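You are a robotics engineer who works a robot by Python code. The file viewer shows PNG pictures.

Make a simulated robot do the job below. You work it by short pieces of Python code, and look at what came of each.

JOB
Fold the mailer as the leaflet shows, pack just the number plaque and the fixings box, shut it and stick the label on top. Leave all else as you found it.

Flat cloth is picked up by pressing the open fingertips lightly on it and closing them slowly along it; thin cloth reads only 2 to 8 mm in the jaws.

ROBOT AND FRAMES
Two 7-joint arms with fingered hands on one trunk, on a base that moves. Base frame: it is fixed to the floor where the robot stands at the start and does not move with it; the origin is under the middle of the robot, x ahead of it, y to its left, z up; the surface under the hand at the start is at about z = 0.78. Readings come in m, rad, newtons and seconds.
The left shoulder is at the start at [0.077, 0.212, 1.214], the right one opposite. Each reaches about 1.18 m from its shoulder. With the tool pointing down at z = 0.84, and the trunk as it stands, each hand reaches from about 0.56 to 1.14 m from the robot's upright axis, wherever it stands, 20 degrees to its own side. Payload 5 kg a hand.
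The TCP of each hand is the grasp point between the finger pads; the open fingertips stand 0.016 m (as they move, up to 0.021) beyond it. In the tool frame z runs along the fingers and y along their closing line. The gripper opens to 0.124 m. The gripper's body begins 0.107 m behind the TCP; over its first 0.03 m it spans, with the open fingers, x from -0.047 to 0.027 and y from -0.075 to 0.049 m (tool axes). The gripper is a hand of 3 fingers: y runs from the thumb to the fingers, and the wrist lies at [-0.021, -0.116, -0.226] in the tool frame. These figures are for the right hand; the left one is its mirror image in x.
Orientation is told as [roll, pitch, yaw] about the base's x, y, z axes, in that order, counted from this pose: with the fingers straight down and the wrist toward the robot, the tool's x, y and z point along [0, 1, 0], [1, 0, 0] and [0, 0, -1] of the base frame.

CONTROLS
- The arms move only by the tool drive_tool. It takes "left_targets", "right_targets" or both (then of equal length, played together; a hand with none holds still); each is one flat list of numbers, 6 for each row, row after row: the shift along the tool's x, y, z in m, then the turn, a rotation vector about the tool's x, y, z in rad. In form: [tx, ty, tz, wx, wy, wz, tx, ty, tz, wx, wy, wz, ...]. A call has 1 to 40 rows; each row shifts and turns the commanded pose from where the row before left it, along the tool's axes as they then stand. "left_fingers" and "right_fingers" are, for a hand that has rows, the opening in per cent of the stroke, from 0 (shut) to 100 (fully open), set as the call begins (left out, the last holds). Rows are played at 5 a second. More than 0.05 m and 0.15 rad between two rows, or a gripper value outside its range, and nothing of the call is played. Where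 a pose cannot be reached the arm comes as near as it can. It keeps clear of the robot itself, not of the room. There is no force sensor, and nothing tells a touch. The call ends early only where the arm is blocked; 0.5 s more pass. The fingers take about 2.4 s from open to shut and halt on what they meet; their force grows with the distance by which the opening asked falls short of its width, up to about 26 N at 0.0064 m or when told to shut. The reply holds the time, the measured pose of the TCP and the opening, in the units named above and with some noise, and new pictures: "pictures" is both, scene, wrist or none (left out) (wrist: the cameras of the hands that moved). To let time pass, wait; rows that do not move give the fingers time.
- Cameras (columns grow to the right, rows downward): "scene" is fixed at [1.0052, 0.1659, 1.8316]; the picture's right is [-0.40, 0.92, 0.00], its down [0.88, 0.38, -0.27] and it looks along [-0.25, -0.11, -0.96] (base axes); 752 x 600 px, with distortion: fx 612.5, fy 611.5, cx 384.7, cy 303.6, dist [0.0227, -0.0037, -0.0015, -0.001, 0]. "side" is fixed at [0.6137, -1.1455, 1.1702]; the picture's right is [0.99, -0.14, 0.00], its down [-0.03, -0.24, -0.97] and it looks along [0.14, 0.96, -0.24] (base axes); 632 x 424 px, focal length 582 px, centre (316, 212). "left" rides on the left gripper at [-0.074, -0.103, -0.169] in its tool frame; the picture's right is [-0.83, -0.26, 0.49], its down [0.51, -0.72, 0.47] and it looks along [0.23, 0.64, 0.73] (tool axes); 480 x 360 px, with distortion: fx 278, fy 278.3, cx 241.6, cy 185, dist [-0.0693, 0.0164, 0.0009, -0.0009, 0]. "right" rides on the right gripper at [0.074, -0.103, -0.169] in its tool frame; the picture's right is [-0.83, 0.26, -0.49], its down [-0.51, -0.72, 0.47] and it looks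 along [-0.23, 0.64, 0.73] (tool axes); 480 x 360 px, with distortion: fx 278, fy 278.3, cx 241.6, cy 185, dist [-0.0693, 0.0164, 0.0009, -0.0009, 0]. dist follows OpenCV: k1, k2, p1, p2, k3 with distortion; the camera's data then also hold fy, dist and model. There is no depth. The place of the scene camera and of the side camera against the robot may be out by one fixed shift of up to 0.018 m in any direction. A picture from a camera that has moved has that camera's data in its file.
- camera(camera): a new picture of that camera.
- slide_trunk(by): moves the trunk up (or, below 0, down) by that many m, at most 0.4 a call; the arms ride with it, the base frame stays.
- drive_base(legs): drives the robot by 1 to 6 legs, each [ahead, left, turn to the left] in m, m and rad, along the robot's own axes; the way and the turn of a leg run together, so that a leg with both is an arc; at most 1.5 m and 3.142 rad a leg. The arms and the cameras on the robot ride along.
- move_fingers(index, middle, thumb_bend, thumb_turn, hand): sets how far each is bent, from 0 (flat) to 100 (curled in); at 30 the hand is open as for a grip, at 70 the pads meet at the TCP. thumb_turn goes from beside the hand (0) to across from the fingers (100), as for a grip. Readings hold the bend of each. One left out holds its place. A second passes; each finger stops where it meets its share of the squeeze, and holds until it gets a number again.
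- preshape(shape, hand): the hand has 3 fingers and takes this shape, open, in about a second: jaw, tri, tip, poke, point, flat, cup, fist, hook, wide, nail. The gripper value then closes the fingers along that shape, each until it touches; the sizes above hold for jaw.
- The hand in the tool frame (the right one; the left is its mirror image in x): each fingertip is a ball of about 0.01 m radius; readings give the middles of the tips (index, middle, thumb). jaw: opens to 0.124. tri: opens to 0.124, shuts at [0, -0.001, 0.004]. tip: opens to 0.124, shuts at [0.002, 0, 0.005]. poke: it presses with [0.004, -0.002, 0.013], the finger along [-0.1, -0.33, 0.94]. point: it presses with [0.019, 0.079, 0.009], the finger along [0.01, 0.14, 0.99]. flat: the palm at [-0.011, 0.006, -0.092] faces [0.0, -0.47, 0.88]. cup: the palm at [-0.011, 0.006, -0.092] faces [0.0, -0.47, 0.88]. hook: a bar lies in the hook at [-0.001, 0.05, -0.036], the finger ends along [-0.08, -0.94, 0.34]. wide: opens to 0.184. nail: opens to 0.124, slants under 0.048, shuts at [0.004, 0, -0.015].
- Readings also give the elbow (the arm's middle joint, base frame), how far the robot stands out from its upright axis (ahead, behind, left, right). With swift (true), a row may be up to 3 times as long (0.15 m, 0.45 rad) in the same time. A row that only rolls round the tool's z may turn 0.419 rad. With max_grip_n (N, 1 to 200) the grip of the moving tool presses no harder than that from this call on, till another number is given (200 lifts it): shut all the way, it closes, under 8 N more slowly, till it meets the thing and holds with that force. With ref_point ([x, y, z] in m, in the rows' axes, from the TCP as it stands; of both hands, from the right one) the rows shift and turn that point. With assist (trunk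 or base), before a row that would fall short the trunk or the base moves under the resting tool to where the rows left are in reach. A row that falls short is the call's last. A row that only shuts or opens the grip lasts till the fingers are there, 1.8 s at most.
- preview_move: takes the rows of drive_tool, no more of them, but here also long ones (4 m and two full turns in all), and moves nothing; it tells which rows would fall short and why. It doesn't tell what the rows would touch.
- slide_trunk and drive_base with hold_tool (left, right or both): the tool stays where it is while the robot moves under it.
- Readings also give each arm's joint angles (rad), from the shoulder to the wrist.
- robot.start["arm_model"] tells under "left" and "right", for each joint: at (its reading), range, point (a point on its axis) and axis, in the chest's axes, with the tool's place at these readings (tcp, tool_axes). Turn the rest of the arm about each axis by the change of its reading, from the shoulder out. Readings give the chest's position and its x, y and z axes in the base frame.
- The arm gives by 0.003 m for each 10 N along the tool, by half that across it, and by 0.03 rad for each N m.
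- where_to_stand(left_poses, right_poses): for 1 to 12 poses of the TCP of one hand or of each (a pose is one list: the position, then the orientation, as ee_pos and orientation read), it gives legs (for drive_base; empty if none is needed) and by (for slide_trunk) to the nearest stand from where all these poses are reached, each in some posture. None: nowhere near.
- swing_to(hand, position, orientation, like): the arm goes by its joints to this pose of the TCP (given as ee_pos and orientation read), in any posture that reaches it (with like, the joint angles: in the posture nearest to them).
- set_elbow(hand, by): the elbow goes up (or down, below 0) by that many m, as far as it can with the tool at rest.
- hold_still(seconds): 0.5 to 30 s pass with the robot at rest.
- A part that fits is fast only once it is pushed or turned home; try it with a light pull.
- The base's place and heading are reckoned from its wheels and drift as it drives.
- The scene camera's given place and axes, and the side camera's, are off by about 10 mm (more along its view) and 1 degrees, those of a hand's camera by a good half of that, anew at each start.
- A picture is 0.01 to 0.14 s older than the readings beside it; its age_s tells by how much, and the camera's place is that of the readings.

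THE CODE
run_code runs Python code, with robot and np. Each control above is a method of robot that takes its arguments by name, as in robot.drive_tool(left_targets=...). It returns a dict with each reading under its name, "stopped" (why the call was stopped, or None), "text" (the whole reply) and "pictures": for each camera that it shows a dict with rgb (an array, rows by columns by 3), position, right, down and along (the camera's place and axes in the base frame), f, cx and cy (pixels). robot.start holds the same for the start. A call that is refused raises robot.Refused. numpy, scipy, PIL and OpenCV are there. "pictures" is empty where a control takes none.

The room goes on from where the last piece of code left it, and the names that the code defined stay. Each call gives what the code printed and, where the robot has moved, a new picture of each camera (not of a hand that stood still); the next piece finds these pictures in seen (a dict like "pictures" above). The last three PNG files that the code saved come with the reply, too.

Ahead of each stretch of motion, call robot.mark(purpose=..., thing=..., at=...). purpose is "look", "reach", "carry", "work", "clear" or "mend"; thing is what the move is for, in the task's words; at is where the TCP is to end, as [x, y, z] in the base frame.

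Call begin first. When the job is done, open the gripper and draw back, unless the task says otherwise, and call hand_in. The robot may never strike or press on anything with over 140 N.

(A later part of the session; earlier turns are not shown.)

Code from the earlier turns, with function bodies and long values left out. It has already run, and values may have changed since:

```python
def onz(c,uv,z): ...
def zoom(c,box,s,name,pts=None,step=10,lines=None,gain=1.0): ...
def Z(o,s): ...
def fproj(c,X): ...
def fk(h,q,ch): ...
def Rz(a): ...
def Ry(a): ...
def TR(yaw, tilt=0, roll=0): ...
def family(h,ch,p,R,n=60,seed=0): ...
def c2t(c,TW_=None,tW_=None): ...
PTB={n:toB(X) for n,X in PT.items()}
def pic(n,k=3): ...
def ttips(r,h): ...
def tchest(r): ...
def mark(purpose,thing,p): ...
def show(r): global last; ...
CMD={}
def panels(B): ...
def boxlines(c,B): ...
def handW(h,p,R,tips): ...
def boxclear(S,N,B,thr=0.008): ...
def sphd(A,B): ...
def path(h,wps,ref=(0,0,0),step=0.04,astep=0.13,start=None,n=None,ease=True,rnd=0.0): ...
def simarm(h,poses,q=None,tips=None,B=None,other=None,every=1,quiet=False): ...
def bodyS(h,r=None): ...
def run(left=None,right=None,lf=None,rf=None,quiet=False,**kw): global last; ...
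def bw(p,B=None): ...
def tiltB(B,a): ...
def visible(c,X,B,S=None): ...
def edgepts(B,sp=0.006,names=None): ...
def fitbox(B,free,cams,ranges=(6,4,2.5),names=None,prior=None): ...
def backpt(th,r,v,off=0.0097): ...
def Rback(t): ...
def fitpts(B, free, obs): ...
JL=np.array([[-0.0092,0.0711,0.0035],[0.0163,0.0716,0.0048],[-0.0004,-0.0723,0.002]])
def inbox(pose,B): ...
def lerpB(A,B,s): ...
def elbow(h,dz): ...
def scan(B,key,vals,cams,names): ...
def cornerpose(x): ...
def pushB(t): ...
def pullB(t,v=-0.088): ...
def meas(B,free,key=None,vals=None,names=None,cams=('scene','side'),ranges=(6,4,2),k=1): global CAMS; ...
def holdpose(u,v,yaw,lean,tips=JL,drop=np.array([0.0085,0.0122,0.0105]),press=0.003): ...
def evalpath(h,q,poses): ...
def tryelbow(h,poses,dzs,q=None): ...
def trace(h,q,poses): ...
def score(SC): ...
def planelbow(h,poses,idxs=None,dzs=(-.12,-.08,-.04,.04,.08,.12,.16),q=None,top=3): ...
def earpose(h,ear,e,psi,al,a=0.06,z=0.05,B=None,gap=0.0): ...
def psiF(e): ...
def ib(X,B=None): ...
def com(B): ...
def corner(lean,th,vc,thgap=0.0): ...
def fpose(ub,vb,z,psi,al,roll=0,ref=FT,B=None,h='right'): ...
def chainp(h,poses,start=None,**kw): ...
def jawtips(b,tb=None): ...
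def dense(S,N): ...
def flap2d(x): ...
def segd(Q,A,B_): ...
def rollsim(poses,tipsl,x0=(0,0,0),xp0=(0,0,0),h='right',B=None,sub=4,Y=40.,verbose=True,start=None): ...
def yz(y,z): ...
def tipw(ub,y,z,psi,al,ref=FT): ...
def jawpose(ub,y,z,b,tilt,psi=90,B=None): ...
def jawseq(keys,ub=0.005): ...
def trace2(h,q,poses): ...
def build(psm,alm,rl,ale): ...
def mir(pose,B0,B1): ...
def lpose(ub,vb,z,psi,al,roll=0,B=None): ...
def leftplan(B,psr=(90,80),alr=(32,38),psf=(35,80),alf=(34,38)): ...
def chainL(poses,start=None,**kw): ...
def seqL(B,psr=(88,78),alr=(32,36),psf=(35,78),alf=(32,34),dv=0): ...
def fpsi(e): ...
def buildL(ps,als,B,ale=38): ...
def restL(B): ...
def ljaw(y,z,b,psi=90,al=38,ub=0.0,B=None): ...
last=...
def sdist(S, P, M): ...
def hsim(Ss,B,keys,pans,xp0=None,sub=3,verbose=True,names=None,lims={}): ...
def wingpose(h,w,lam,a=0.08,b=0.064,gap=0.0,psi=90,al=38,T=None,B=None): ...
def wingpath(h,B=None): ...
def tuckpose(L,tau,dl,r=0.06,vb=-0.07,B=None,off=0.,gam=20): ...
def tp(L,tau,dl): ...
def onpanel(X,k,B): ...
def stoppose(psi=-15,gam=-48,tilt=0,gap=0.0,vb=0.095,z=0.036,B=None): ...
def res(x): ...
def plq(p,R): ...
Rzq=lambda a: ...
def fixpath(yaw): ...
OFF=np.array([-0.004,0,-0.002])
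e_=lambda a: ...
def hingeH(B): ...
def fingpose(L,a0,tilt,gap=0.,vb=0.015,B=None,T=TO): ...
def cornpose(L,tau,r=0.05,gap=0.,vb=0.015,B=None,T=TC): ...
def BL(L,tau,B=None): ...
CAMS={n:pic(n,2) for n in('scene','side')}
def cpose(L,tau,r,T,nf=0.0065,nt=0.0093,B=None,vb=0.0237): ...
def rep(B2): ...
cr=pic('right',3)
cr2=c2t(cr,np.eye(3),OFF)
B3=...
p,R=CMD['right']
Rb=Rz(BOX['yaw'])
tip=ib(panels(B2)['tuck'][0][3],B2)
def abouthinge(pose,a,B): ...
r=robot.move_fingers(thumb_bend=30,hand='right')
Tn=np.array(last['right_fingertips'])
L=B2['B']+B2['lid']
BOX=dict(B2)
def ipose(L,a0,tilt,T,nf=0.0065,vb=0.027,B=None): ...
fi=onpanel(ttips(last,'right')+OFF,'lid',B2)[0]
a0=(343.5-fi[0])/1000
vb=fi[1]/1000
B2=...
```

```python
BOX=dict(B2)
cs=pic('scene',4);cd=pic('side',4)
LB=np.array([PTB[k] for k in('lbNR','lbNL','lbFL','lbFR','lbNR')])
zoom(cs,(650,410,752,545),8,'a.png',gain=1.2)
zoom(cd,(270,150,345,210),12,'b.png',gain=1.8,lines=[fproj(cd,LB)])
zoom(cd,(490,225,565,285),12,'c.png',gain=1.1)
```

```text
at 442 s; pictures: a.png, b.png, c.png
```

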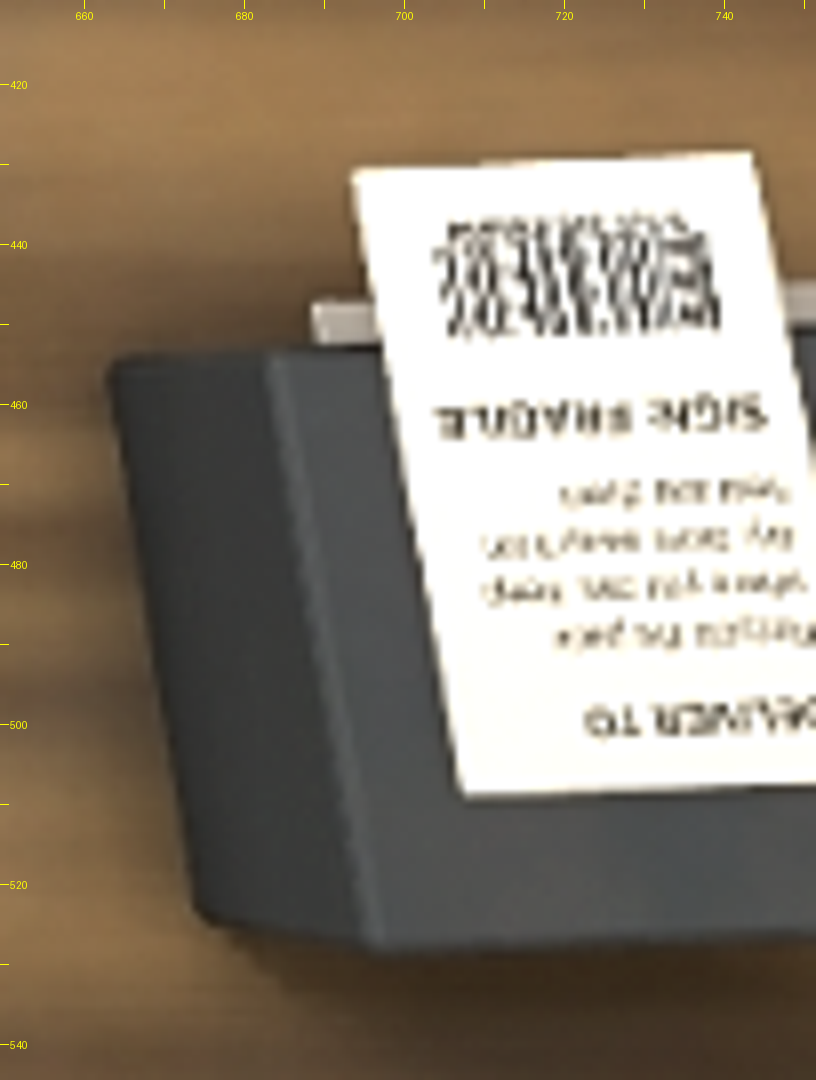

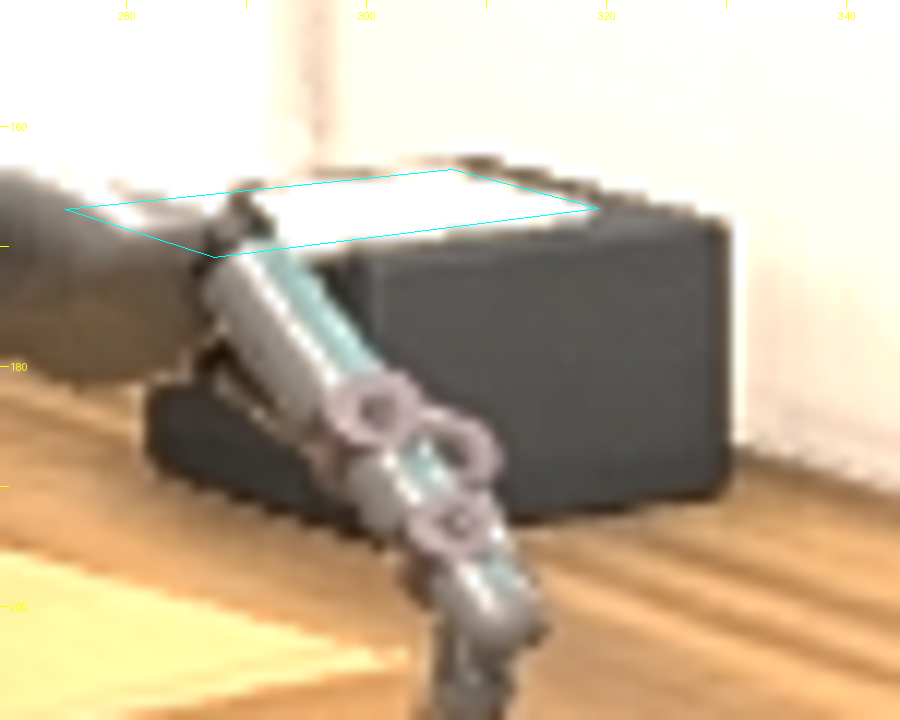

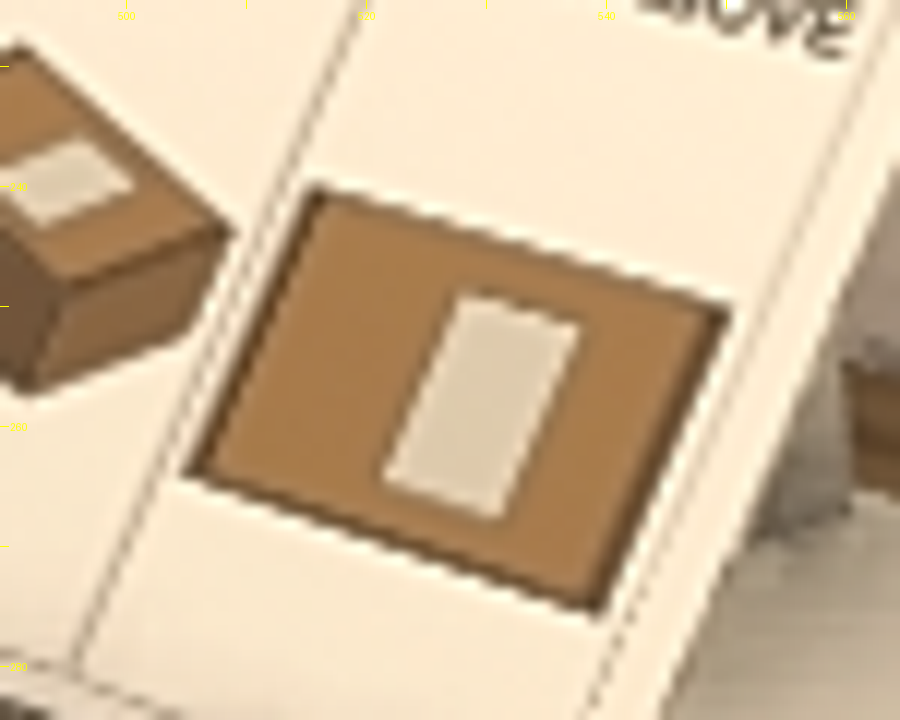

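```python
import cv2
Hm=cv2.getPerspectiveTransform(np.float32([[315,185],[730,305],[600,615],[183,472]]),np.float32([[88.5,134],[88.5,-134],[-88.5,-134],[-88.5,134]]))
lb=cv2.perspectiveTransform(np.float32([[[460,292],[582,327],[500,520],[385,483]]]),Hm)[0];print(np.round(lb,1),lb.mean(0))
za=Z((650,410),8)
print(np.round(onz(cs,[za(352,172),za(752,152),za(463,797),za(312,304)],0.0725)*1000,1))
ch=tchest(last);ql=np.array(last['left_joint angles'])
PC=np.array([0.002,0,0.0045])
def labpose(psi,tilt=60,back=0.,up=0.):
    R=TR(psi,tilt);return np.array([0.3365,0.2415,0.0725+up])-R@PC-Rz(psi)@np.array([back,0,0]),R
def laypose(psi,tilt=60,up=0.):
    R=Rz(BOX['yaw'])@TR(psi,tilt);return bw((-0.0415,-0.019,0.108+up))-R@PC,R
for psi in(10,0,-10,-20):
    pl,Rl=CMD['left']
    Lp=path('left',[(pl+[0.015,0.07,0.02],Rl),(np.array([0.23,0.17,0.10]),TR(psi-8,35)@Ry(-20)),labpose(psi,back=0.06,up=0.01),labpose(psi)],rnd=0.8)
    q,o=trace2('left',ql,Lp);print('psi',psi,len(Lp),np.round(q,2),np.round(fk('left',q,ch)[2][3],2));print(np.round(o[:,[0,1,3,4]].T,2))
    L2=path('left',[labpose(psi,back=0.13,up=0.03),(np.array([0.08,0.12,0.19]),TR(psi,60)),laypose(psi,up=0.07),laypose(psi)],start=Lp[-1],rnd=0.8)
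    q2,o=trace2('left',q,L2);print(len(L2),np.round(q2,2),np.round(fk('left',q2,ch)[2][3],2));print(np.round(o[:,[0,1,3,4]].T,2))
```

```text
[[ 53.3  19.6]
 [ 54.1 -58.1]
 [-58.3 -58.7]
 [-59.   14.2]] [ -2.438 -20.755]
[[320.6 203.6  72.5]
 [320.6 280.4  72.5]
 [435.2 202.8  72.5]
 [344.9 191.5  72.5]]
psi 10 16 [ 0.64  0.2   0.02  0.98  0.57  0.27 -0.4 ] [-0.35  0.18  0.18]
[[0.11 0.12 0.12 0.13 0.13 0.12 0.12 0.12 0.11 0.1  0.08 0.07 0.05 0.04 0.03 0.03]
 [0.63 0.67 0.69 0.71 0.71 0.72 0.72 0.71 0.7  0.66 0.62 0.58 0.56 0.54 0.58 0.6 ]
 [1.12 1.15 1.11 1.03 0.94 0.85 0.76 0.66 0.55 0.43 0.3  0.16 0.01 0.17 0.23 0.27]
 [0.02 0.04 0.04 0.08 0.09 0.09 0.09 0.1  0.11 0.11 0.13 0.14 0.16 0.18 0.14 0.09]]
18 [-0.1  -0.25 -0.39  1.81 -2.03 -0.65  1.64] [-0.7  -0.03  0.13]
[[0.03 0.04 0.04 0.05 0.06 0.08 0.1  0.12 0.14 0.14 0.14 0.15 0.15 0.15 0.16 0.15 0.12 0.1 ]
 [0.58 0.54 0.5  0.44 0.37 0.3  0.23 0.16 0.09 0.06 0.04 0.05 0.05 0.05 0.06 0.08 0.13 0.15]
 [0.23 0.15 0.09 0.03 0.03 0.08 0.13 0.17 0.17 0.12 0.11 0.18 0.27 0.37 0.47 0.55 0.62 0.65]
 [0.09 0.16 0.14 0.13 0.12 0.11 0.1  0.09 0.08 0.42 0.81 0.6  0.25 0.14 0.1  0.09 0.1  0.05]]
psi 0 16 [ 0.71  0.03  0.52  0.94  1.95 -0.46 -2.19] [-0.33  0.11  0.19]
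[[0.11 0.12 0.12 0.13 0.13 0.13 0.12 0.11 0.11 0.1  0.09 0.07 0.05 0.04 0.03 0.03]
 [0.63 0.67 0.69 0.71 0.72 0.72 0.73 0.73 0.72 0.7  0.67 0.66 0.58 0.43 0.43 0.43]
 [1.12 1.15 1.13 1.06 0.98 0.91 0.83 0.74 0.65 0.54 0.42 0.29 0.26 0.38 0.43 0.46]
 [0.02 0.03 0.04 0.07 0.07 0.08 0.08 0.1  0.12 0.11 0.14 0.25 0.48 0.41 0.14 0.09]]
19 [ 0.03  0.11 -0.62  1.88  1.51  0.8  -1.62] [-0.64  0.13  0.11]
[[0.03 0.04 0.04 0.05 0.06 0.08 0.1  0.09 0.08 0.1  0.12 0.14 0.15 0.15 0.16 0.16 0.15 0.12 0.1 ]
 [0.43 0.44 0.46 0.49 0.55 0.78 0.73 0.64 0.56 0.51 0.48 0.46 0.45 0.45 0.46 0.48 0.49 0.5  0.51]
 [0.43 0.37 0.32 0.25 0.14 0.15 0.28 0.38 0.45 0.51 0.56 0.6  0.64 0.68 0.71 0.75 0.77 0.79 0.8 ]
 [0.09 0.16 0.14 0.13 0.16 0.29 0.14 0.09 0.08 0.06 0.05 0.06 0.06 0.07 0.08 0.08 0.08 0.11 0.06]]
psi -10 16 [ 0.75  0.1   0.52  0.85  1.83 -0.65 -2.04] [-0.31  0.14  0.2 ]
[[0.11 0.12 0.12 0.13 0.13 0.12 0.1  0.09 0.08 0.08 0.08 0.07 0.05 0.03 0.03 0.03]
 [0.63 0.67 0.69 0.71 0.72 0.73 0.74 0.74 0.73 0.7  0.66 0.61 0.55 0.49 0.5  0.5 ]
 [1.12 1.15 1.14 1.08 1.03 0.98 0.93 0.88 0.83 0.74 0.66 0.61 0.59 0.61 0.63 0.65]
 [0.02 0.03 0.06 0.09 0.1  0.11 0.12 0.14 0.14 0.11 0.16 0.2  0.25 0.27 0.14 0.09]]
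19 [-0.17 -0.24 -0.22  1.92  0.7   0.14 -1.01] [-0.73 -0.02  0.14]
[[0.03 0.03 0.04 0.05 0.06 0.07 0.08 0.1  0.12 0.13 0.14 0.14 0.15 0.15 0.15 0.16 0.15 0.12 0.1 ]
 [0.5  0.5  0.51 0.51 0.5  0.48 0.47 0.44 0.39 0.31 0.24 0.17 0.11 0.06 0.05 0.04 0.05 0.12 0.16]
 [0.63 0.6  0.59 0.56 0.51 0.46 0.42 0.41 0.42 0.41 0.39 0.36 0.32 0.26 0.18 0.09 0.01 0.09 0.14]
 [0.1  0.17 0.14 0.13 0.12 0.12 0.12 0.13 0.12 0.09 0.07 0.07 0.06 0.06 0.11 0.16 0.08 0.1  0.05]]
psi -20 16 [ 0.82  0.18  0.51  0.68  1.8  -0.84 -2.02] [-0.29  0.18  0.23]
[[0.11 0.12 0.12 0.13 0.12 0.1  0.08 0.06 0.05 0.04 0.04 0.04 0.04 0.03 0.02 0.03]
 [0.63 0.67 0.69 0.71 0.72 0.73 0.74 0.75 0.75 0.72 0.69 0.65 0.61 0.57 0.58 0.58]
 [1.12 1.15 1.15 1.11 1.09 1.06 1.05 1.04 1.02 0.95 0.89 0.84 0.82 0.82 0.84 0.84]
 [0.02 0.03 0.07 0.12 0.13 0.14 0.15 0.16 0.15 0.11 0.14 0.16 0.19 0.21 0.15 0.1 ]]
20 [-0.09  0.05 -0.35  1.95  1.4   0.17 -1.47] [-0.69  0.11  0.11]
[[0.03 0.03 0.03 0.02 0.04 0.07 0.08 0.09 0.1  0.12 0.13 0.14 0.14 0.14 0.15 0.15 0.15 0.14 0.12 0.1 ]
 [0.58 0.58 0.58 0.58 0.56 0.53 0.51 0.48 0.46 0.42 0.37 0.31 0.25 0.19 0.13 0.08 0.05 0.09 0.28 0.45]
 [0.83 0.82 0.82 0.81 0.78 0.74 0.7  0.66 0.63 0.61 0.58 0.55 0.52 0.49 0.45 0.4  0.34 0.23 0.02 0.17]
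 [0.11 0.17 0.14 0.13 0.13 0.12 0.11 0.11 0.1  0.08 0.08 0.07 0.06 0.06 0.06 0.06 0.07 0.1  0.21 0.19]]
at 442 s; pictures: none, as the robot has not moved
```

```python
print(np.round(ch[0],3),np.round(ch[1],2),np.round(fk('left',ql,ch)[2][1],3))
for psi in(0,-12,-24):
    for nm,ps_ in(('pick',labpose(psi)),('lay',laypose(psi))):
        fam=[f for f in family('left',ch,*ps_,n=150) if f[2][5]<0 and f[3][2]<0.42 and f[3][1]>0.05]
        fam.sort(key=lambda f:f[3][1]);seen_=[]
        print(psi,nm)
        for f in fam:
            if any(np.linalg.norm(f[3]-s)<0.045 for s in seen_):continue
            seen_.append(f[3]);print('   ',np.round(f[3],2),np.round(f[2],2),'lim %.2f'%f[1],'clear %.0f %s'%(f[0][0]*1000,f[0][1]))
```

```text
[-0.627 -0.114  0.586] [[ 0.98  0.06  0.18]
 [-0.06  1.   -0.01]
 [-0.18 -0.    0.98]] [-0.595  0.096  0.583]
0 pick
    [-0.15  0.05  0.4 ] [ 1.42 -0.09  2.31  0.94  0.47 -1.19 -2.55] lim 0.26 clear 29 table
    [-0.31  0.07  0.2 ] [ 0.78 -0.07  0.76  0.94  1.67 -0.58 -2.13] lim 0.34 clear 29 table
    [-0.33  0.11  0.19] [ 0.71  0.03  0.5   0.94  1.97 -0.45 -2.19] lim 0.43 clear 29 table
    [-0.34  0.17  0.18] [ 0.66  0.17  0.2   0.94  2.52 -0.33 -2.46] lim 0.34 clear 29 table
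    [-0.35  0.27  0.21] [ 0.67  0.42 -0.33  0.94 -2.43 -0.34  2.97] lim 0.03 clear 29 table
    [-0.34  0.3   0.24] [ 0.73  0.52 -0.59  0.94 -2.02 -0.43  2.77] lim 0.23 clear 29 table
    [-0.23  0.34  0.4 ] [ 1.31  0.66 -2.02  0.94 -0.98 -0.97  2.83] lim 0.17 clear 29 table
    [-0.3   0.34  0.29] [ 0.9   0.65 -1.09  0.94 -1.55 -0.64  2.68] lim 0.32 clear 29 table
    [-0.27  0.35  0.35] [ 1.1   0.69 -1.54  0.94 -1.26 -0.81  2.73] lim 0.28 clear 29 table
0 lay
    [-0.66  0.1   0.11] [-0.01  0.05 -0.56  1.88 -1.69 -0.72  1.53] lim 0.45 clear 102 table
    [-0.62  0.16  0.11] [ 0.07  0.17 -0.69  1.88 -1.57 -0.88  1.52] lim 0.57 clear 102 table
    [-0.55  0.21  0.12] [ 0.21  0.3  -0.87  1.88 -1.45 -1.08  1.53] lim 0.63 clear 102 table
    [-0.51  0.24  0.13] [ 0.31  0.37 -1.    1.88 -1.38 -1.2   1.56] lim 0.63 clear 102 table
    [-0.24  0.25  0.3 ] [ 1.11  0.44 -1.97  1.88 -0.82 -1.92  1.91] lim 0.09 clear 102 table
    [-0.45  0.26  0.16] [ 0.46  0.44 -1.19  1.88 -1.27 -1.37  1.6 ] lim 0.63 clear 102 table
    [-0.27  0.27  0.27] [ 0.99  0.47 -1.82  1.88 -0.93 -1.82  1.83] lim 0.18 clear 102 table
    [-0.41  0.27  0.18] [ 0.57  0.48 -1.33  1.88 -1.21 -1.48  1.64] lim 0.53 clear 102 table
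    [-0.32  0.28  0.23] [ 0.84  0.5  -1.64  1.88 -1.04 -1.7   1.75] lim 0.30 clear 102 table
    [-0.37  0.28  0.2 ] [ 0.69  0.49 -1.46  1.88 -1.13 -1.58  1.68] lim 0.43 clear 102 table
-12 pick
    [-0.21  0.06  0.3 ] [ 1.14 -0.09  1.62  0.82  0.82 -1.14 -2.18] lim 0.31 clear 27 remote
    [-0.24  0.07  0.26] [ 1.   -0.08  1.29  0.82  1.09 -1.02 -2.08] lim 0.32 clear 27 remote
    [-0.17  0.08  0.36] [ 1.3  -0.05  2.04  0.82  0.48 -1.24 -2.33] lim 0.35 clear 27 remote
    [-0.27  0.09  0.23] [ 0.9  -0.03  1.    0.82  1.34 -0.9  -2.03] lim 0.37 clear 27 remote
    [-0.15  0.11  0.4 ] [ 1.41  0.03  2.36  0.82  0.2  -1.29 -2.48] lim 0.20 clear 27 remote
    [-0.29  0.13  0.21] [ 0.81  0.05  0.71  0.82  1.61 -0.77 -2.01] lim 0.45 clear 27 remote
    [-0.31  0.16  0.2 ] [ 0.74  0.15  0.44  0.82  1.91 -0.65 -2.05] lim 0.55 clear 27 remote
    [-0.33  0.24  0.21] [ 0.7   0.33 -0.01  0.82  2.56 -0.49 -2.28] lim 0.30 clear 27 remote
    [-0.33  0.3   0.24] [ 0.76  0.52 -0.52  0.82 -2.83 -0.46 -2.75] lim 0.04 clear 27 remote
-12 lay
    [-0.71  0.05  0.12] [-0.13 -0.08 -0.32  1.93 -1.9  -0.24  1.7 ] lim 0.32 clear 101 table
    [-0.69  0.11  0.11] [-0.08  0.04 -0.43  1.93 -1.7  -0.38  1.59] lim 0.44 clear 101 table
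    [-0.66  0.15  0.11] [-0.03  0.14 -0.52  1.93 -1.61 -0.5   1.57] lim 0.55 clear 101 table
    [-0.17  0.22  0.4 ] [ 1.4   0.38 -2.35  1.93 -0.66 -1.92  2.19] lim 0.08 clear 101 table
    [-0.59  0.23  0.12] [ 0.13  0.34 -0.75  1.93 -1.46 -0.77  1.58] lim 0.58 clear 101 table
    [-0.21  0.27  0.36] [ 1.26  0.48 -2.16  1.93 -0.81 -1.81  2.06] lim 0.20 clear 101 table
    [-0.53  0.27  0.14] [ 0.25  0.45 -0.91  1.93 -1.38 -0.93  1.62] lim 0.58 clear 101 table
    [-0.24  0.29  0.32] [ 1.14  0.54 -2.01  1.93 -0.91 -1.71  1.97] lim 0.30 clear 101 table
    [-0.48  0.3   0.16] [ 0.38  0.52 -1.08  1.93 -1.31 -1.07  1.66] lim 0.58 clear 100 wallL
    [-0.28  0.31  0.29] [ 1.01  0.58 -1.85  1.93 -0.99 -1.61  1.9 ] lim 0.40 clear 89 wallL
    [-0.41  0.32  0.2 ] [ 0.58  0.59 -1.33  1.93 -1.21 -1.26  1.72] lim 0.58 clear 78 wallL
    [-0.36  0.33  0.23] [ 0.75  0.61 -1.53  1.93 -1.13 -1.4   1.78] lim 0.58 clear 74 wallL
-24 pick
    [-0.2   0.14  0.31] [ 1.14  0.07  1.63  0.58  0.7  -1.25 -2.15] lim 0.47 clear 29 table
    [-0.23  0.15  0.27] [ 1.    0.1   1.13  0.58  1.17 -1.12 -2.05] lim 0.50 clear 29 table
    [-0.18  0.15  0.35] [ 1.27  0.11  2.09  0.58  0.27 -1.31 -2.29] lim 0.48 clear 29 table
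    [-0.26  0.19  0.25] [ 0.89  0.19  0.64  0.58  1.65 -0.97 -2.02] lim 0.55 clear 29 table
    [-0.28  0.23  0.24] [ 0.83  0.32  0.15  0.58  2.19 -0.82 -2.09] lim 0.55 clear 29 table
    [-0.21  0.3   0.39] [ 1.35  0.55 -2.4   0.58 -1.38 -1.05 -2.73] lim 0.16 clear 29 table
    [-0.28  0.31  0.3 ] [ 0.94  0.57 -0.88  0.58 -2.83 -0.73 -2.49] lim 0.03 clear 29 table
    [-0.24  0.33  0.35] [ 1.16  0.63 -1.69  0.58 -1.99 -0.87 -2.7 ] lim 0.30 clear 29 table
-24 lay
    [-0.71  0.05  0.12] [-0.13 -0.09 -0.2   1.95  1.79 -0.09 -1.93] lim 0.31 clear 96 table
    [-0.7   0.1   0.11] [-0.11  0.01 -0.28  1.95 -2.45 -0.03  2.38] lim 0.41 clear 96 table
    [-0.67  0.16  0.11] [-0.06  0.14 -0.39  1.95 -1.65 -0.17  1.67] lim 0.54 clear 96 table
    [-0.63  0.22  0.12] [ 0.02  0.29 -0.53  1.95 -1.53 -0.35  1.66] lim 0.56 clear 96 table
    [-0.19  0.28  0.41] [ 1.39  0.5  -2.33  1.95 -0.87 -1.68  2.21] lim 0.23 clear 96 table
    [-0.57  0.29  0.14] [ 0.16  0.47 -0.75  1.95 -1.43 -0.58  1.7 ] lim 0.56 clear 96 table
    [-0.53  0.32  0.16] [ 0.24  0.54 -0.87  1.95 -1.39 -0.7   1.73] lim 0.56 clear 85 wallL
    [-0.23  0.32  0.37] [ 1.26  0.59 -2.15  1.95 -0.97 -1.55  2.11] lim 0.42 clear 82 wallL
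    [-0.27  0.35  0.33] [ 1.09  0.66 -1.94  1.95 -1.06 -1.42  2.03] lim 0.56 clear 54 wallL
    [-0.47  0.35  0.2 ] [ 0.43  0.64 -1.11  1.95 -1.31 -0.89  1.79] lim 0.56 clear 52 wallL
    [-0.41  0.36  0.23] [ 0.6   0.69 -1.33  1.95 -1.25 -1.03  1.85] lim 0.56 clear 37 wallL
    [-0.35  0.37  0.27] [ 0.81  0.71 -1.59  1.95 -1.17 -1.2   1.92] lim 0.56 clear 34 wallL
at 442 s; pictures: none, as the robot has not moved
```

```python
psi=-5
pl,Rl=CMD['left']
Lp=path('left',[(pl+[0.018,0.07,0.015],Rl),(np.array([0.235,0.16,0.10]),TR(psi-10,33)@Ry(-20)),labpose(psi,tilt=58,back=0.045,up=0.002)],rnd=0.8,astep=0.11)
q=simarm('left',Lp,tips=jawtips(45)*[-1,1,1],B=BOX,every=2,other=bodyS('right'));print(np.round(q,2),evalpath('left',ql,Lp)[1])
S,N=handW('left',*Lp[0],JL);print(boxclear(S,N,BOX,0.02))
p,R=CMD['right']
Pr=path('right',[(p+[0,0,0.016],R)],step=0.005)
mark('reach','label on the dispenser',labpose(psi)[0])
run(left=Lp,right=Pr,lf=30)
B2=meas(BOX,['u','v','yaw','B','lid'],ranges=(5,3,2),k=2)
zoom(CAMS['side'],(160,110,330,270),6,'c.png',gain=1.3)
cl=pic('left',2)
zoom(cl,(100,60,420,330),3.2,'a.png',lines=[fproj(cl,LB)],pts=fproj(cl,ttips(last,'left')),gain=1.2)
zoom(CAMS['scene'],(620,330,752,545),4.5,'b.png',pts=fproj(CAMS['scene'],ttips(last,'left')))
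```

```text
0 e0 el[-0.34  0.19  0.19] lim0.63 arm 106 table hand 18 table other 143 {}
 2 e0 el[-0.33  0.22  0.2 ] lim0.69 arm 122 table hand 36 table other 191 {}
 4 e0 el[-0.35  0.23  0.19] lim0.71 arm 127 table hand 49 table other 218 {}
 6 e0 el[-0.36  0.24  0.19] lim0.73 arm 118 wallL hand 55 table other 231 {}
 8 e0 el[-0.38  0.24  0.18] lim0.74 arm 101 wallL hand 61 table other 242 {}
10 e0 el[-0.39  0.23  0.17] lim0.70 arm 101 wallL hand 53 table other 238 {}
12 e0 el[-0.4   0.2   0.16] lim0.63 arm 79 table hand 40 table other 230 {}
14 e0 el[-0.38  0.15  0.16] lim0.52 arm 49 table hand 29 table other 208 {}
15 e0 el[-0.37  0.14  0.16] lim0.48 arm 40 table hand 26 table other 196 {}
[ 0.59  0.08  0.43  1.11  1.78 -0.47 -1.87] clear 40 lim 0.48 err 0 j6 0.44 dq 0.30 el [-0.37  0.14  0.16]
{}
t 445.3 stopped None trunk [-0.549, 0.015]
  left tcp [286.6 247.   78. ] err [-1.1  3.2  1.1] [ 0.1 -0.1 -0.1] elbow [-0.37  0.13  0.16] q [ 0.59  0.07  0.44  1.11  1.77 -0.48 -1.88] w 0.0369
     tips [[305.5, 237.1, 99.6], [307.1, 261.3, 99.5], [273.1, 248.2, 50.4]] [58.0, 58.0, 59.0, 100.0]
  right tcp [ -53.  -105.6  113.8] err [-1.9  0.1 -0.2] [ 0.2  0.  -0.1] elbow [-0.22 -0.56  0.47] q [ 1.51  0.53 -1.9   2.05  0.41 -1.28  1.68] w 0.111
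     tips [[-0.4, -92.2, 109.7], [20.9, -114.1, 113.2], [-123.5, -113.0, 106.7]] [39.0, 30.0, 34.0, 97.0]
fit {'u': np.float64(-0.3), 'v': np.float64(-117.5), 'yaw': np.float64(6.7), 'B': np.float64(91.0), 'lid': np.float64(89.9)} n [593, 526] med 0.48
at 445 s; pictures: scene, right, left, side, c.png, a.png, b.png
```

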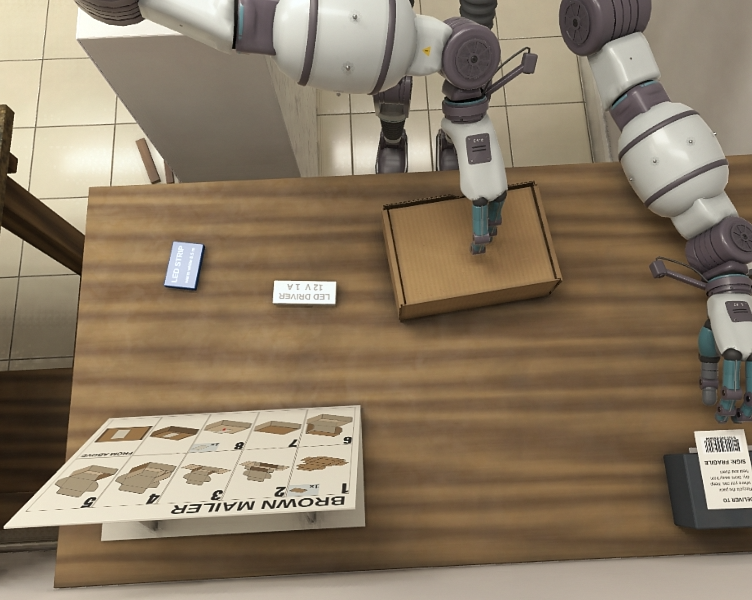

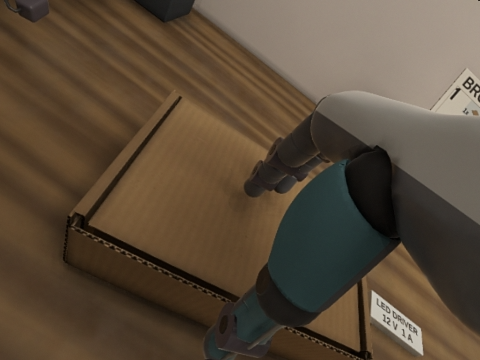

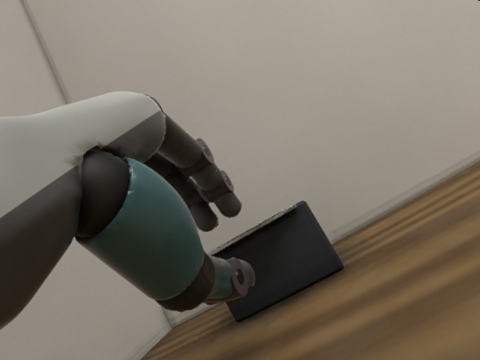

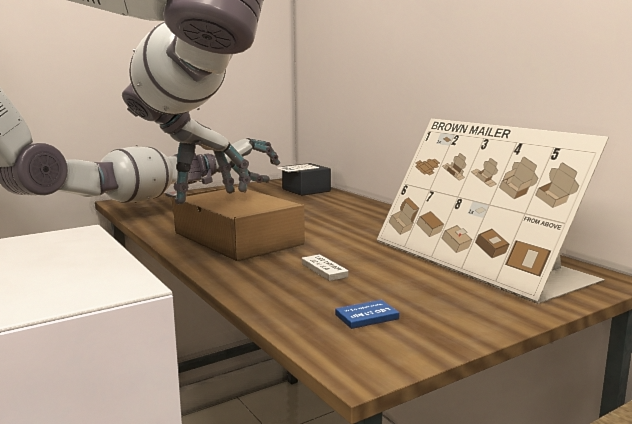

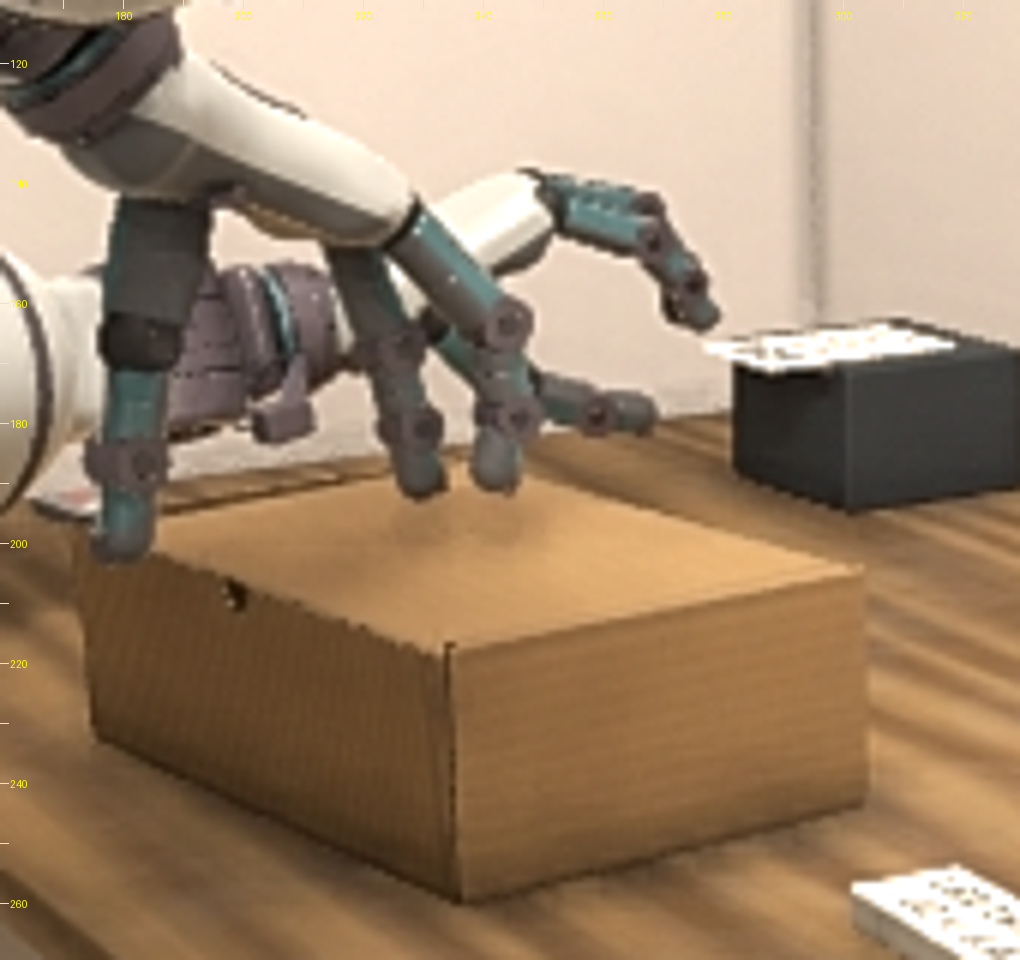

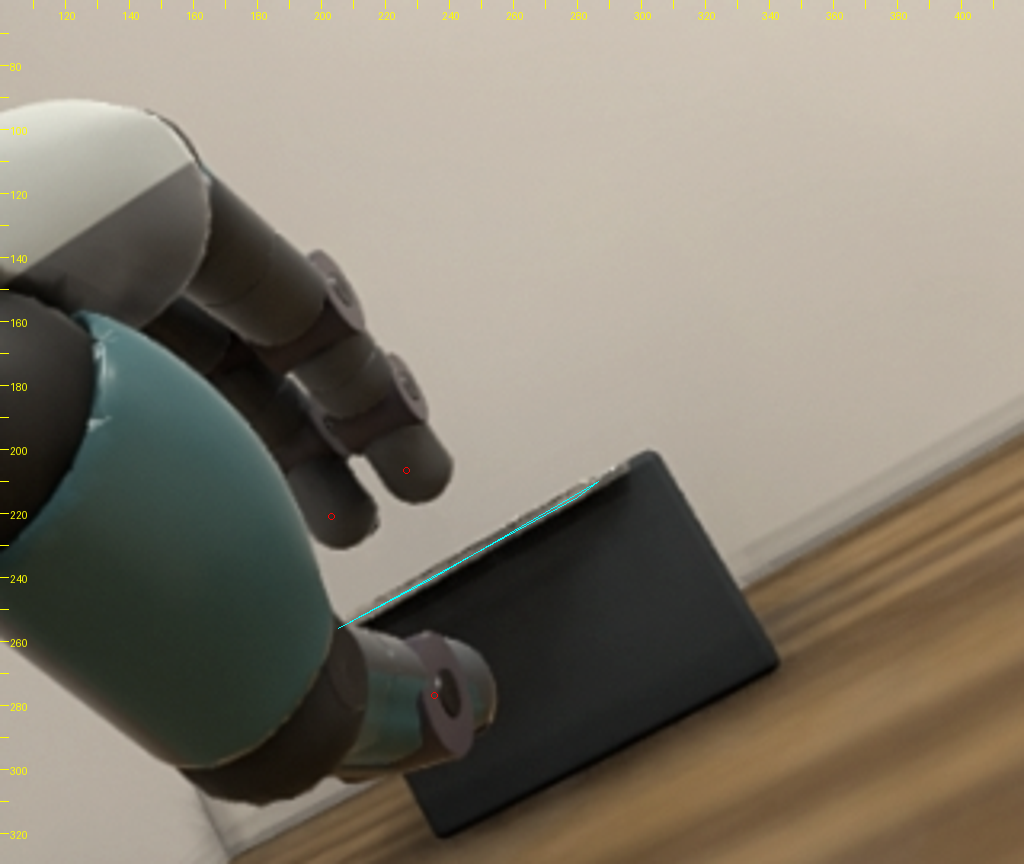

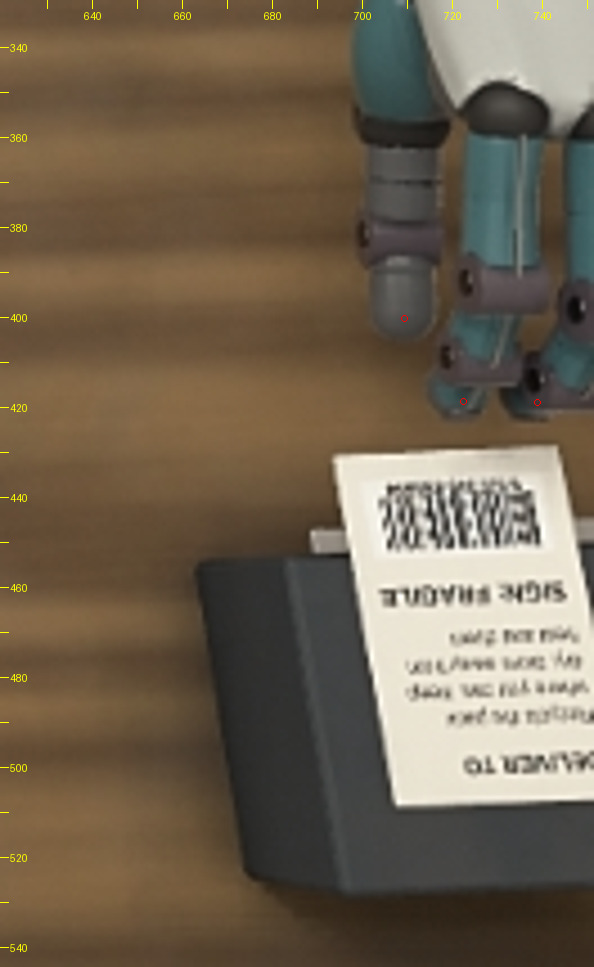

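```python
BOX=dict(B2)
OFL=np.array([-0.0045,0.001,-0.001])
TS_=jawtips(70);TSL=TS_*[-1,1,1]
def presspose(ub,vb,z,yaw=0,tilt=0,gam=0,T=TS_):
    R=Rz(BOX['yaw'])@TR(yaw,tilt)@Ry(gam);W=T@R.T;c=W.mean(0);c[2]=W[:,2].min()
    return bw((ub,vb,z))-c-OFF,R
def laypose(psi,tilt=58,up=0.,du=0.):
    R=Rz(BOX['yaw'])@TR(psi,tilt);return bw((-0.0425+du,-0.020,0.108+up))-R@PC-OFL,R
lp=laypose(psi);SL=handW('left',lp[0]+OFL,lp[1],TSL)[0];print(boxclear(*handW('left',lp[0]+OFL,lp[1],TSL),BOX,0.015))
qr=np.array(last['right_joint angles'])
for yaw,tilt,gam in[(0,0,0),(0,-12,15),(0,0,25),(20,-5,10),(35,0,0),(60,0,0)]:
    pp=presspose(0.038,-0.02,0.098,yaw,tilt,gam);S=handW('right',pp[0]+OFF,pp[1],TS_)[0]
    P=path('right',[(pp[0]+[0,-0.1,0.06],pp[1]),pp]);q,s=evalpath('right',qr,P)
    print(yaw,tilt,gam,'gap %.0f'%(sphd(S,SL)*1000),s,np.round(q,2))
```

```text
{'F': 'thb 10', 'lid': 'thbT 3', 'tuck': 'thb 10'}
0 0 0 gap 24 clear 241 lim 0.47 err 0 j6 1.03 dq 0.08 el [-0.21 -0.56  0.49] [ 1.56  0.51 -1.88  1.81  0.61 -1.07  1.49]
0 -12 15 gap 39 clear 241 lim 0.47 err 0 j6 0.83 dq 0.20 el [-0.22 -0.58  0.5 ] [ 1.58  0.57 -1.85  1.71  1.   -0.83  1.33]
0 0 25 gap 31 clear 227 lim 0.46 err 0 j6 0.57 dq 0.16 el [-0.26 -0.62  0.46] [ 1.46  0.68 -1.8   1.81  0.63 -0.64  1.57]
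20 -5 10 gap 37 clear 240 lim 0.47 err 0 j6 0.61 dq 0.27 el [-0.21 -0.58  0.53] [ 1.66  0.56 -1.98  1.71  1.02 -0.63  1.01]
35 0 0 gap 32 clear 240 lim 0.41 err 0 j6 0.47 dq 0.26 el [-0.21 -0.57  0.55] [ 1.71  0.54 -2.07  1.74  0.88 -0.54  0.87]
60 0 0 gap 40 clear 238 lim 0.08 err 0 j6 0.14 dq 0.63 el [-0.19 -0.54  0.6 ] [ 1.83  0.46 -2.25  1.62  1.85 -0.29 -0.3 ]
at 445 s; pictures: none, as the robot has not moved
```

```python
pp=presspose(0.038,-0.02,0.098,0,-12,15)
sb=(pp[0]+Rz(BOX['yaw'])@np.array([0.01,-0.115,0.055]),pp[1])
p,R=CMD['right']
Pr=path('right',[(p+[0.01,-0.015,0.03],R),sb],rnd=0.5,step=0.03)
g=labpose(psi,tilt=58,up=0.0007);g=(g[0]-OFL,g[1])
Pl=path('left',[g],n=len(Pr));print(len(Pr),np.round((g[0]-CMD['left'][0])*1000,1))
simarm('left',[g],tips=TSL)
run(left=Pl,right=Pr,rf=0)
cl=pic('left',2);cs=pic('scene',2);cd=pic('side',2)
zoom(cl,(100,60,420,330),3.2,'a.png',lines=[fproj(cl,LB)],pts=fproj(cl,ttips(last,'left')),gain=1.3)
zoom(cs,(650,370,752,545),5.5,'b.png',pts=fproj(cs,ttips(last,'left')))
zoom(cd,(240,135,345,210),9,'c.png',gain=1.3,pts=fproj(cd,ttips(last,'left')))
```

```text
8 [49.3 -4.9 -0.3]
 0 e0 el[-0.32  0.13  0.19] lim0.47 arm 40 table hand 0 disp
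t 447.3 stopped None trunk [-0.549, 0.015]
  left tcp [336.7 239.   79.8] err [-0.3  0.2  3.2] [ 0.2  0.1 -0.1] elbow [-0.32  0.13  0.19] q [ 0.73  0.07  0.49  0.92  1.81 -0.51 -2.02] w 0.0369
     tips [[355.7, 229.1, 101.3], [357.3, 253.3, 101.3], [323.2, 240.2, 52.2]] [58.0, 58.0, 59.0, 100.0]
  right tcp [  63.8 -242.4  166.2] err [-1.4  2.4  0.3] [0.2 0.1 0.1] elbow [-0.27 -0.65  0.54] q [ 1.65  0.76 -1.83  1.73  1.2  -0.81  1.06] w 0.0687
     tips [[100.6, -229.1, 155.5], [107.1, -250.5, 148.7], [18.0, -247.2, 172.3]] [51.0, 48.0, 46.0, 100.0]
at 448 s; pictures: scene, right, left, side, a.png, b.png, c.png
```

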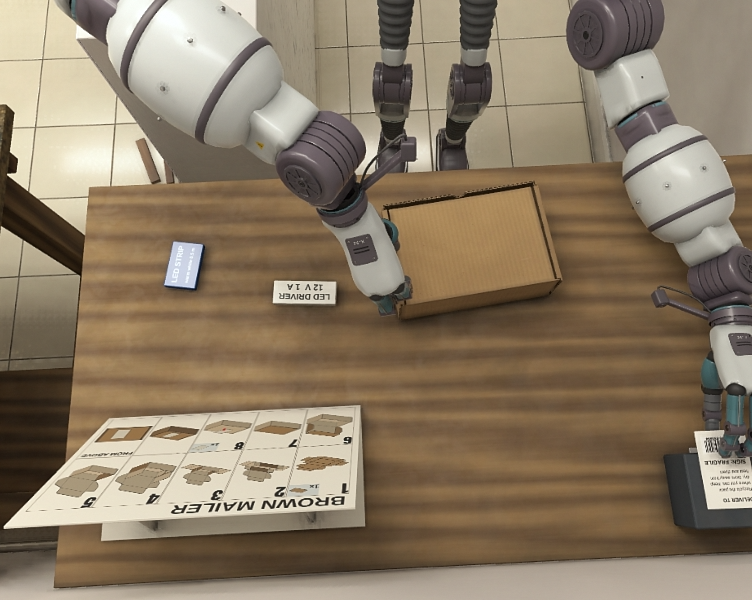

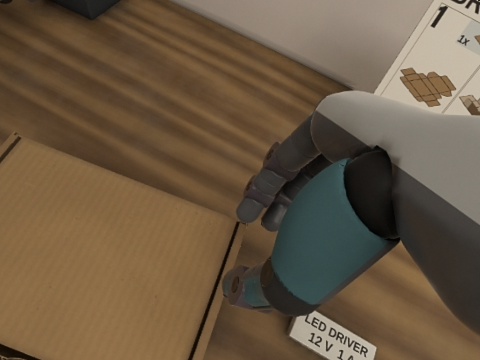

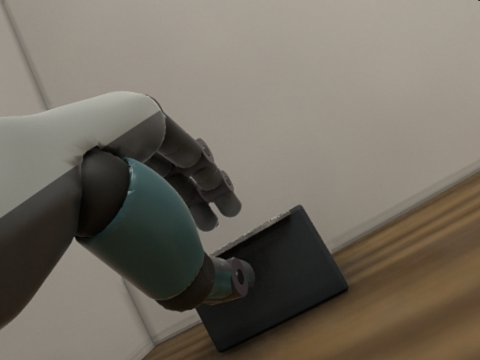

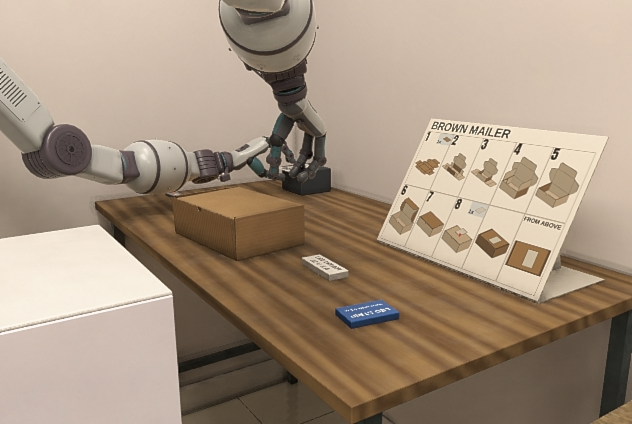

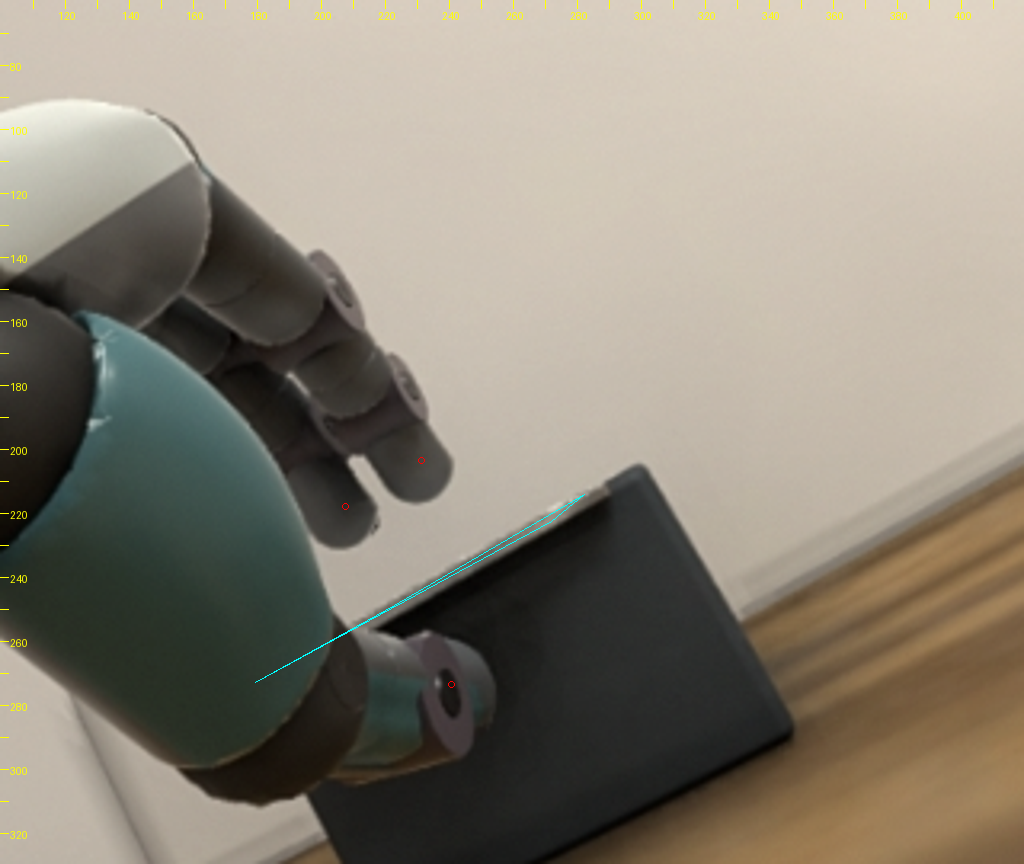

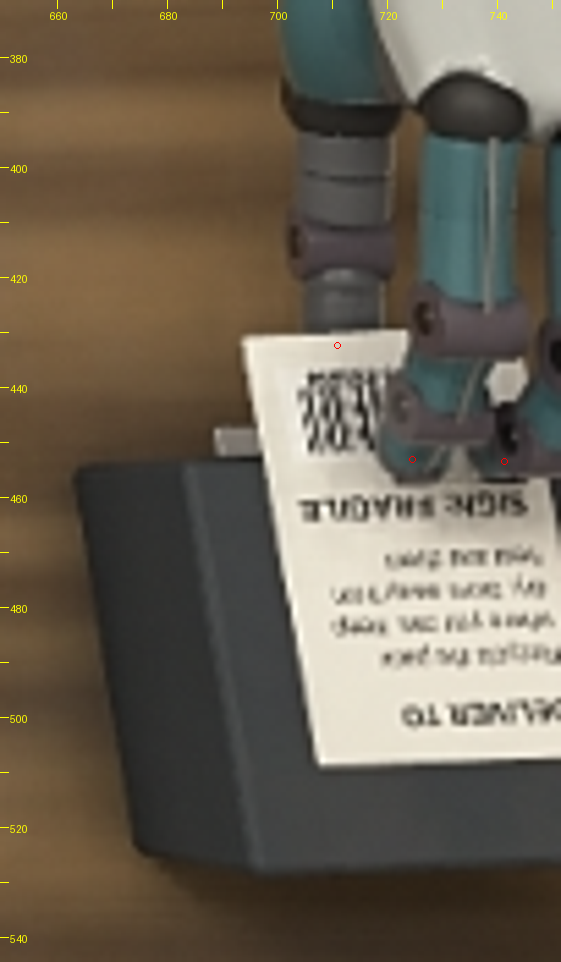

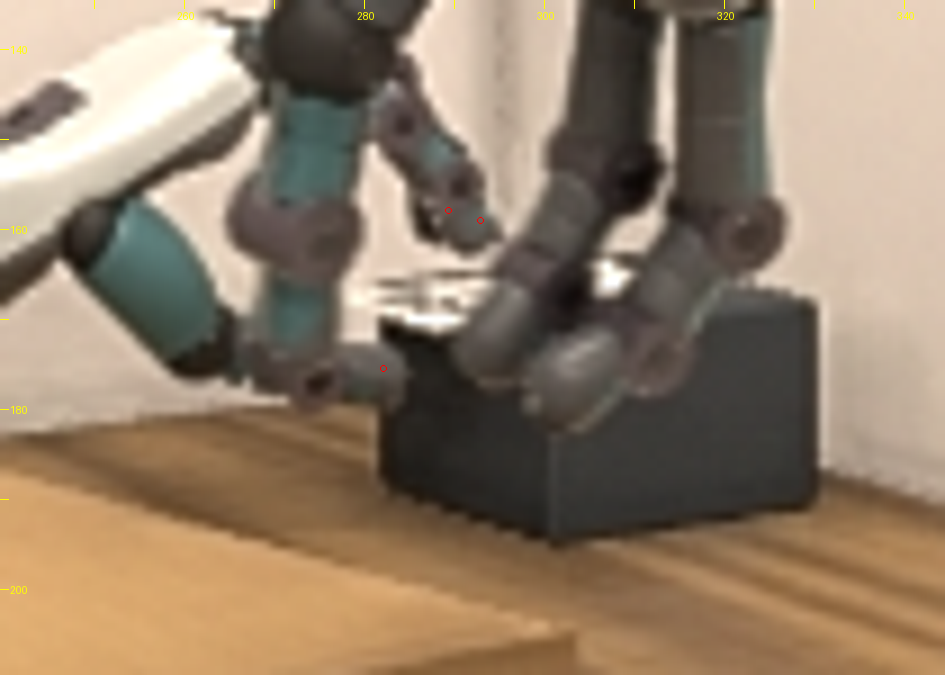

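```python
p,R=CMD['left']
run(left=[(p+[0,0,-0.001],R)]+[(p+[0,0,-0.001],R)]*5,lf=0,max_grip_n=15)
cl=pic('left',2);cs=pic('scene',2);cd=pic('side',2)
zoom(cl,(100,60,420,330),3.2,'a.png',gain=1.3)
zoom(cs,(650,370,752,545),5.5,'b.png',pts=fproj(cs,ttips(last,'left')))
zoom(cd,(240,135,345,210),9,'c.png',gain=1.3,pts=fproj(cd,ttips(last,'left')))
```

```text
t 452.3 stopped None trunk [-0.549, 0.015]
  left tcp [338.1 238.7  78.7] err [ 1.1 -0.2  3.1] [ 0.3 -0.7  0.1] elbow [-0.32  0.13  0.19] q [ 0.73  0.06  0.51  0.91  1.82 -0.53 -2.05] w 0.0032
     tips [[345.0, 230.4, 82.0], [347.0, 252.7, 83.7], [334.1, 239.1, 66.9]] [70.0, 71.0, 68.0, 100.0]
  right tcp [  63.2 -243.2  165.2] err [-1.9  1.7 -0.7] [ 0.1 -0.  -0. ] elbow [-0.27 -0.65  0.54] q [ 1.65  0.76 -1.83  1.73  1.19 -0.81  1.07] w 0.0001
     tips [[68.4, -237.9, 160.2], [66.9, -257.8, 157.9], [57.8, -245.9, 163.8]] [70.0, 72.0, 71.0, 100.0]
at 452 s; pictures: scene, right, left, side, a.png, b.png, c.png
```

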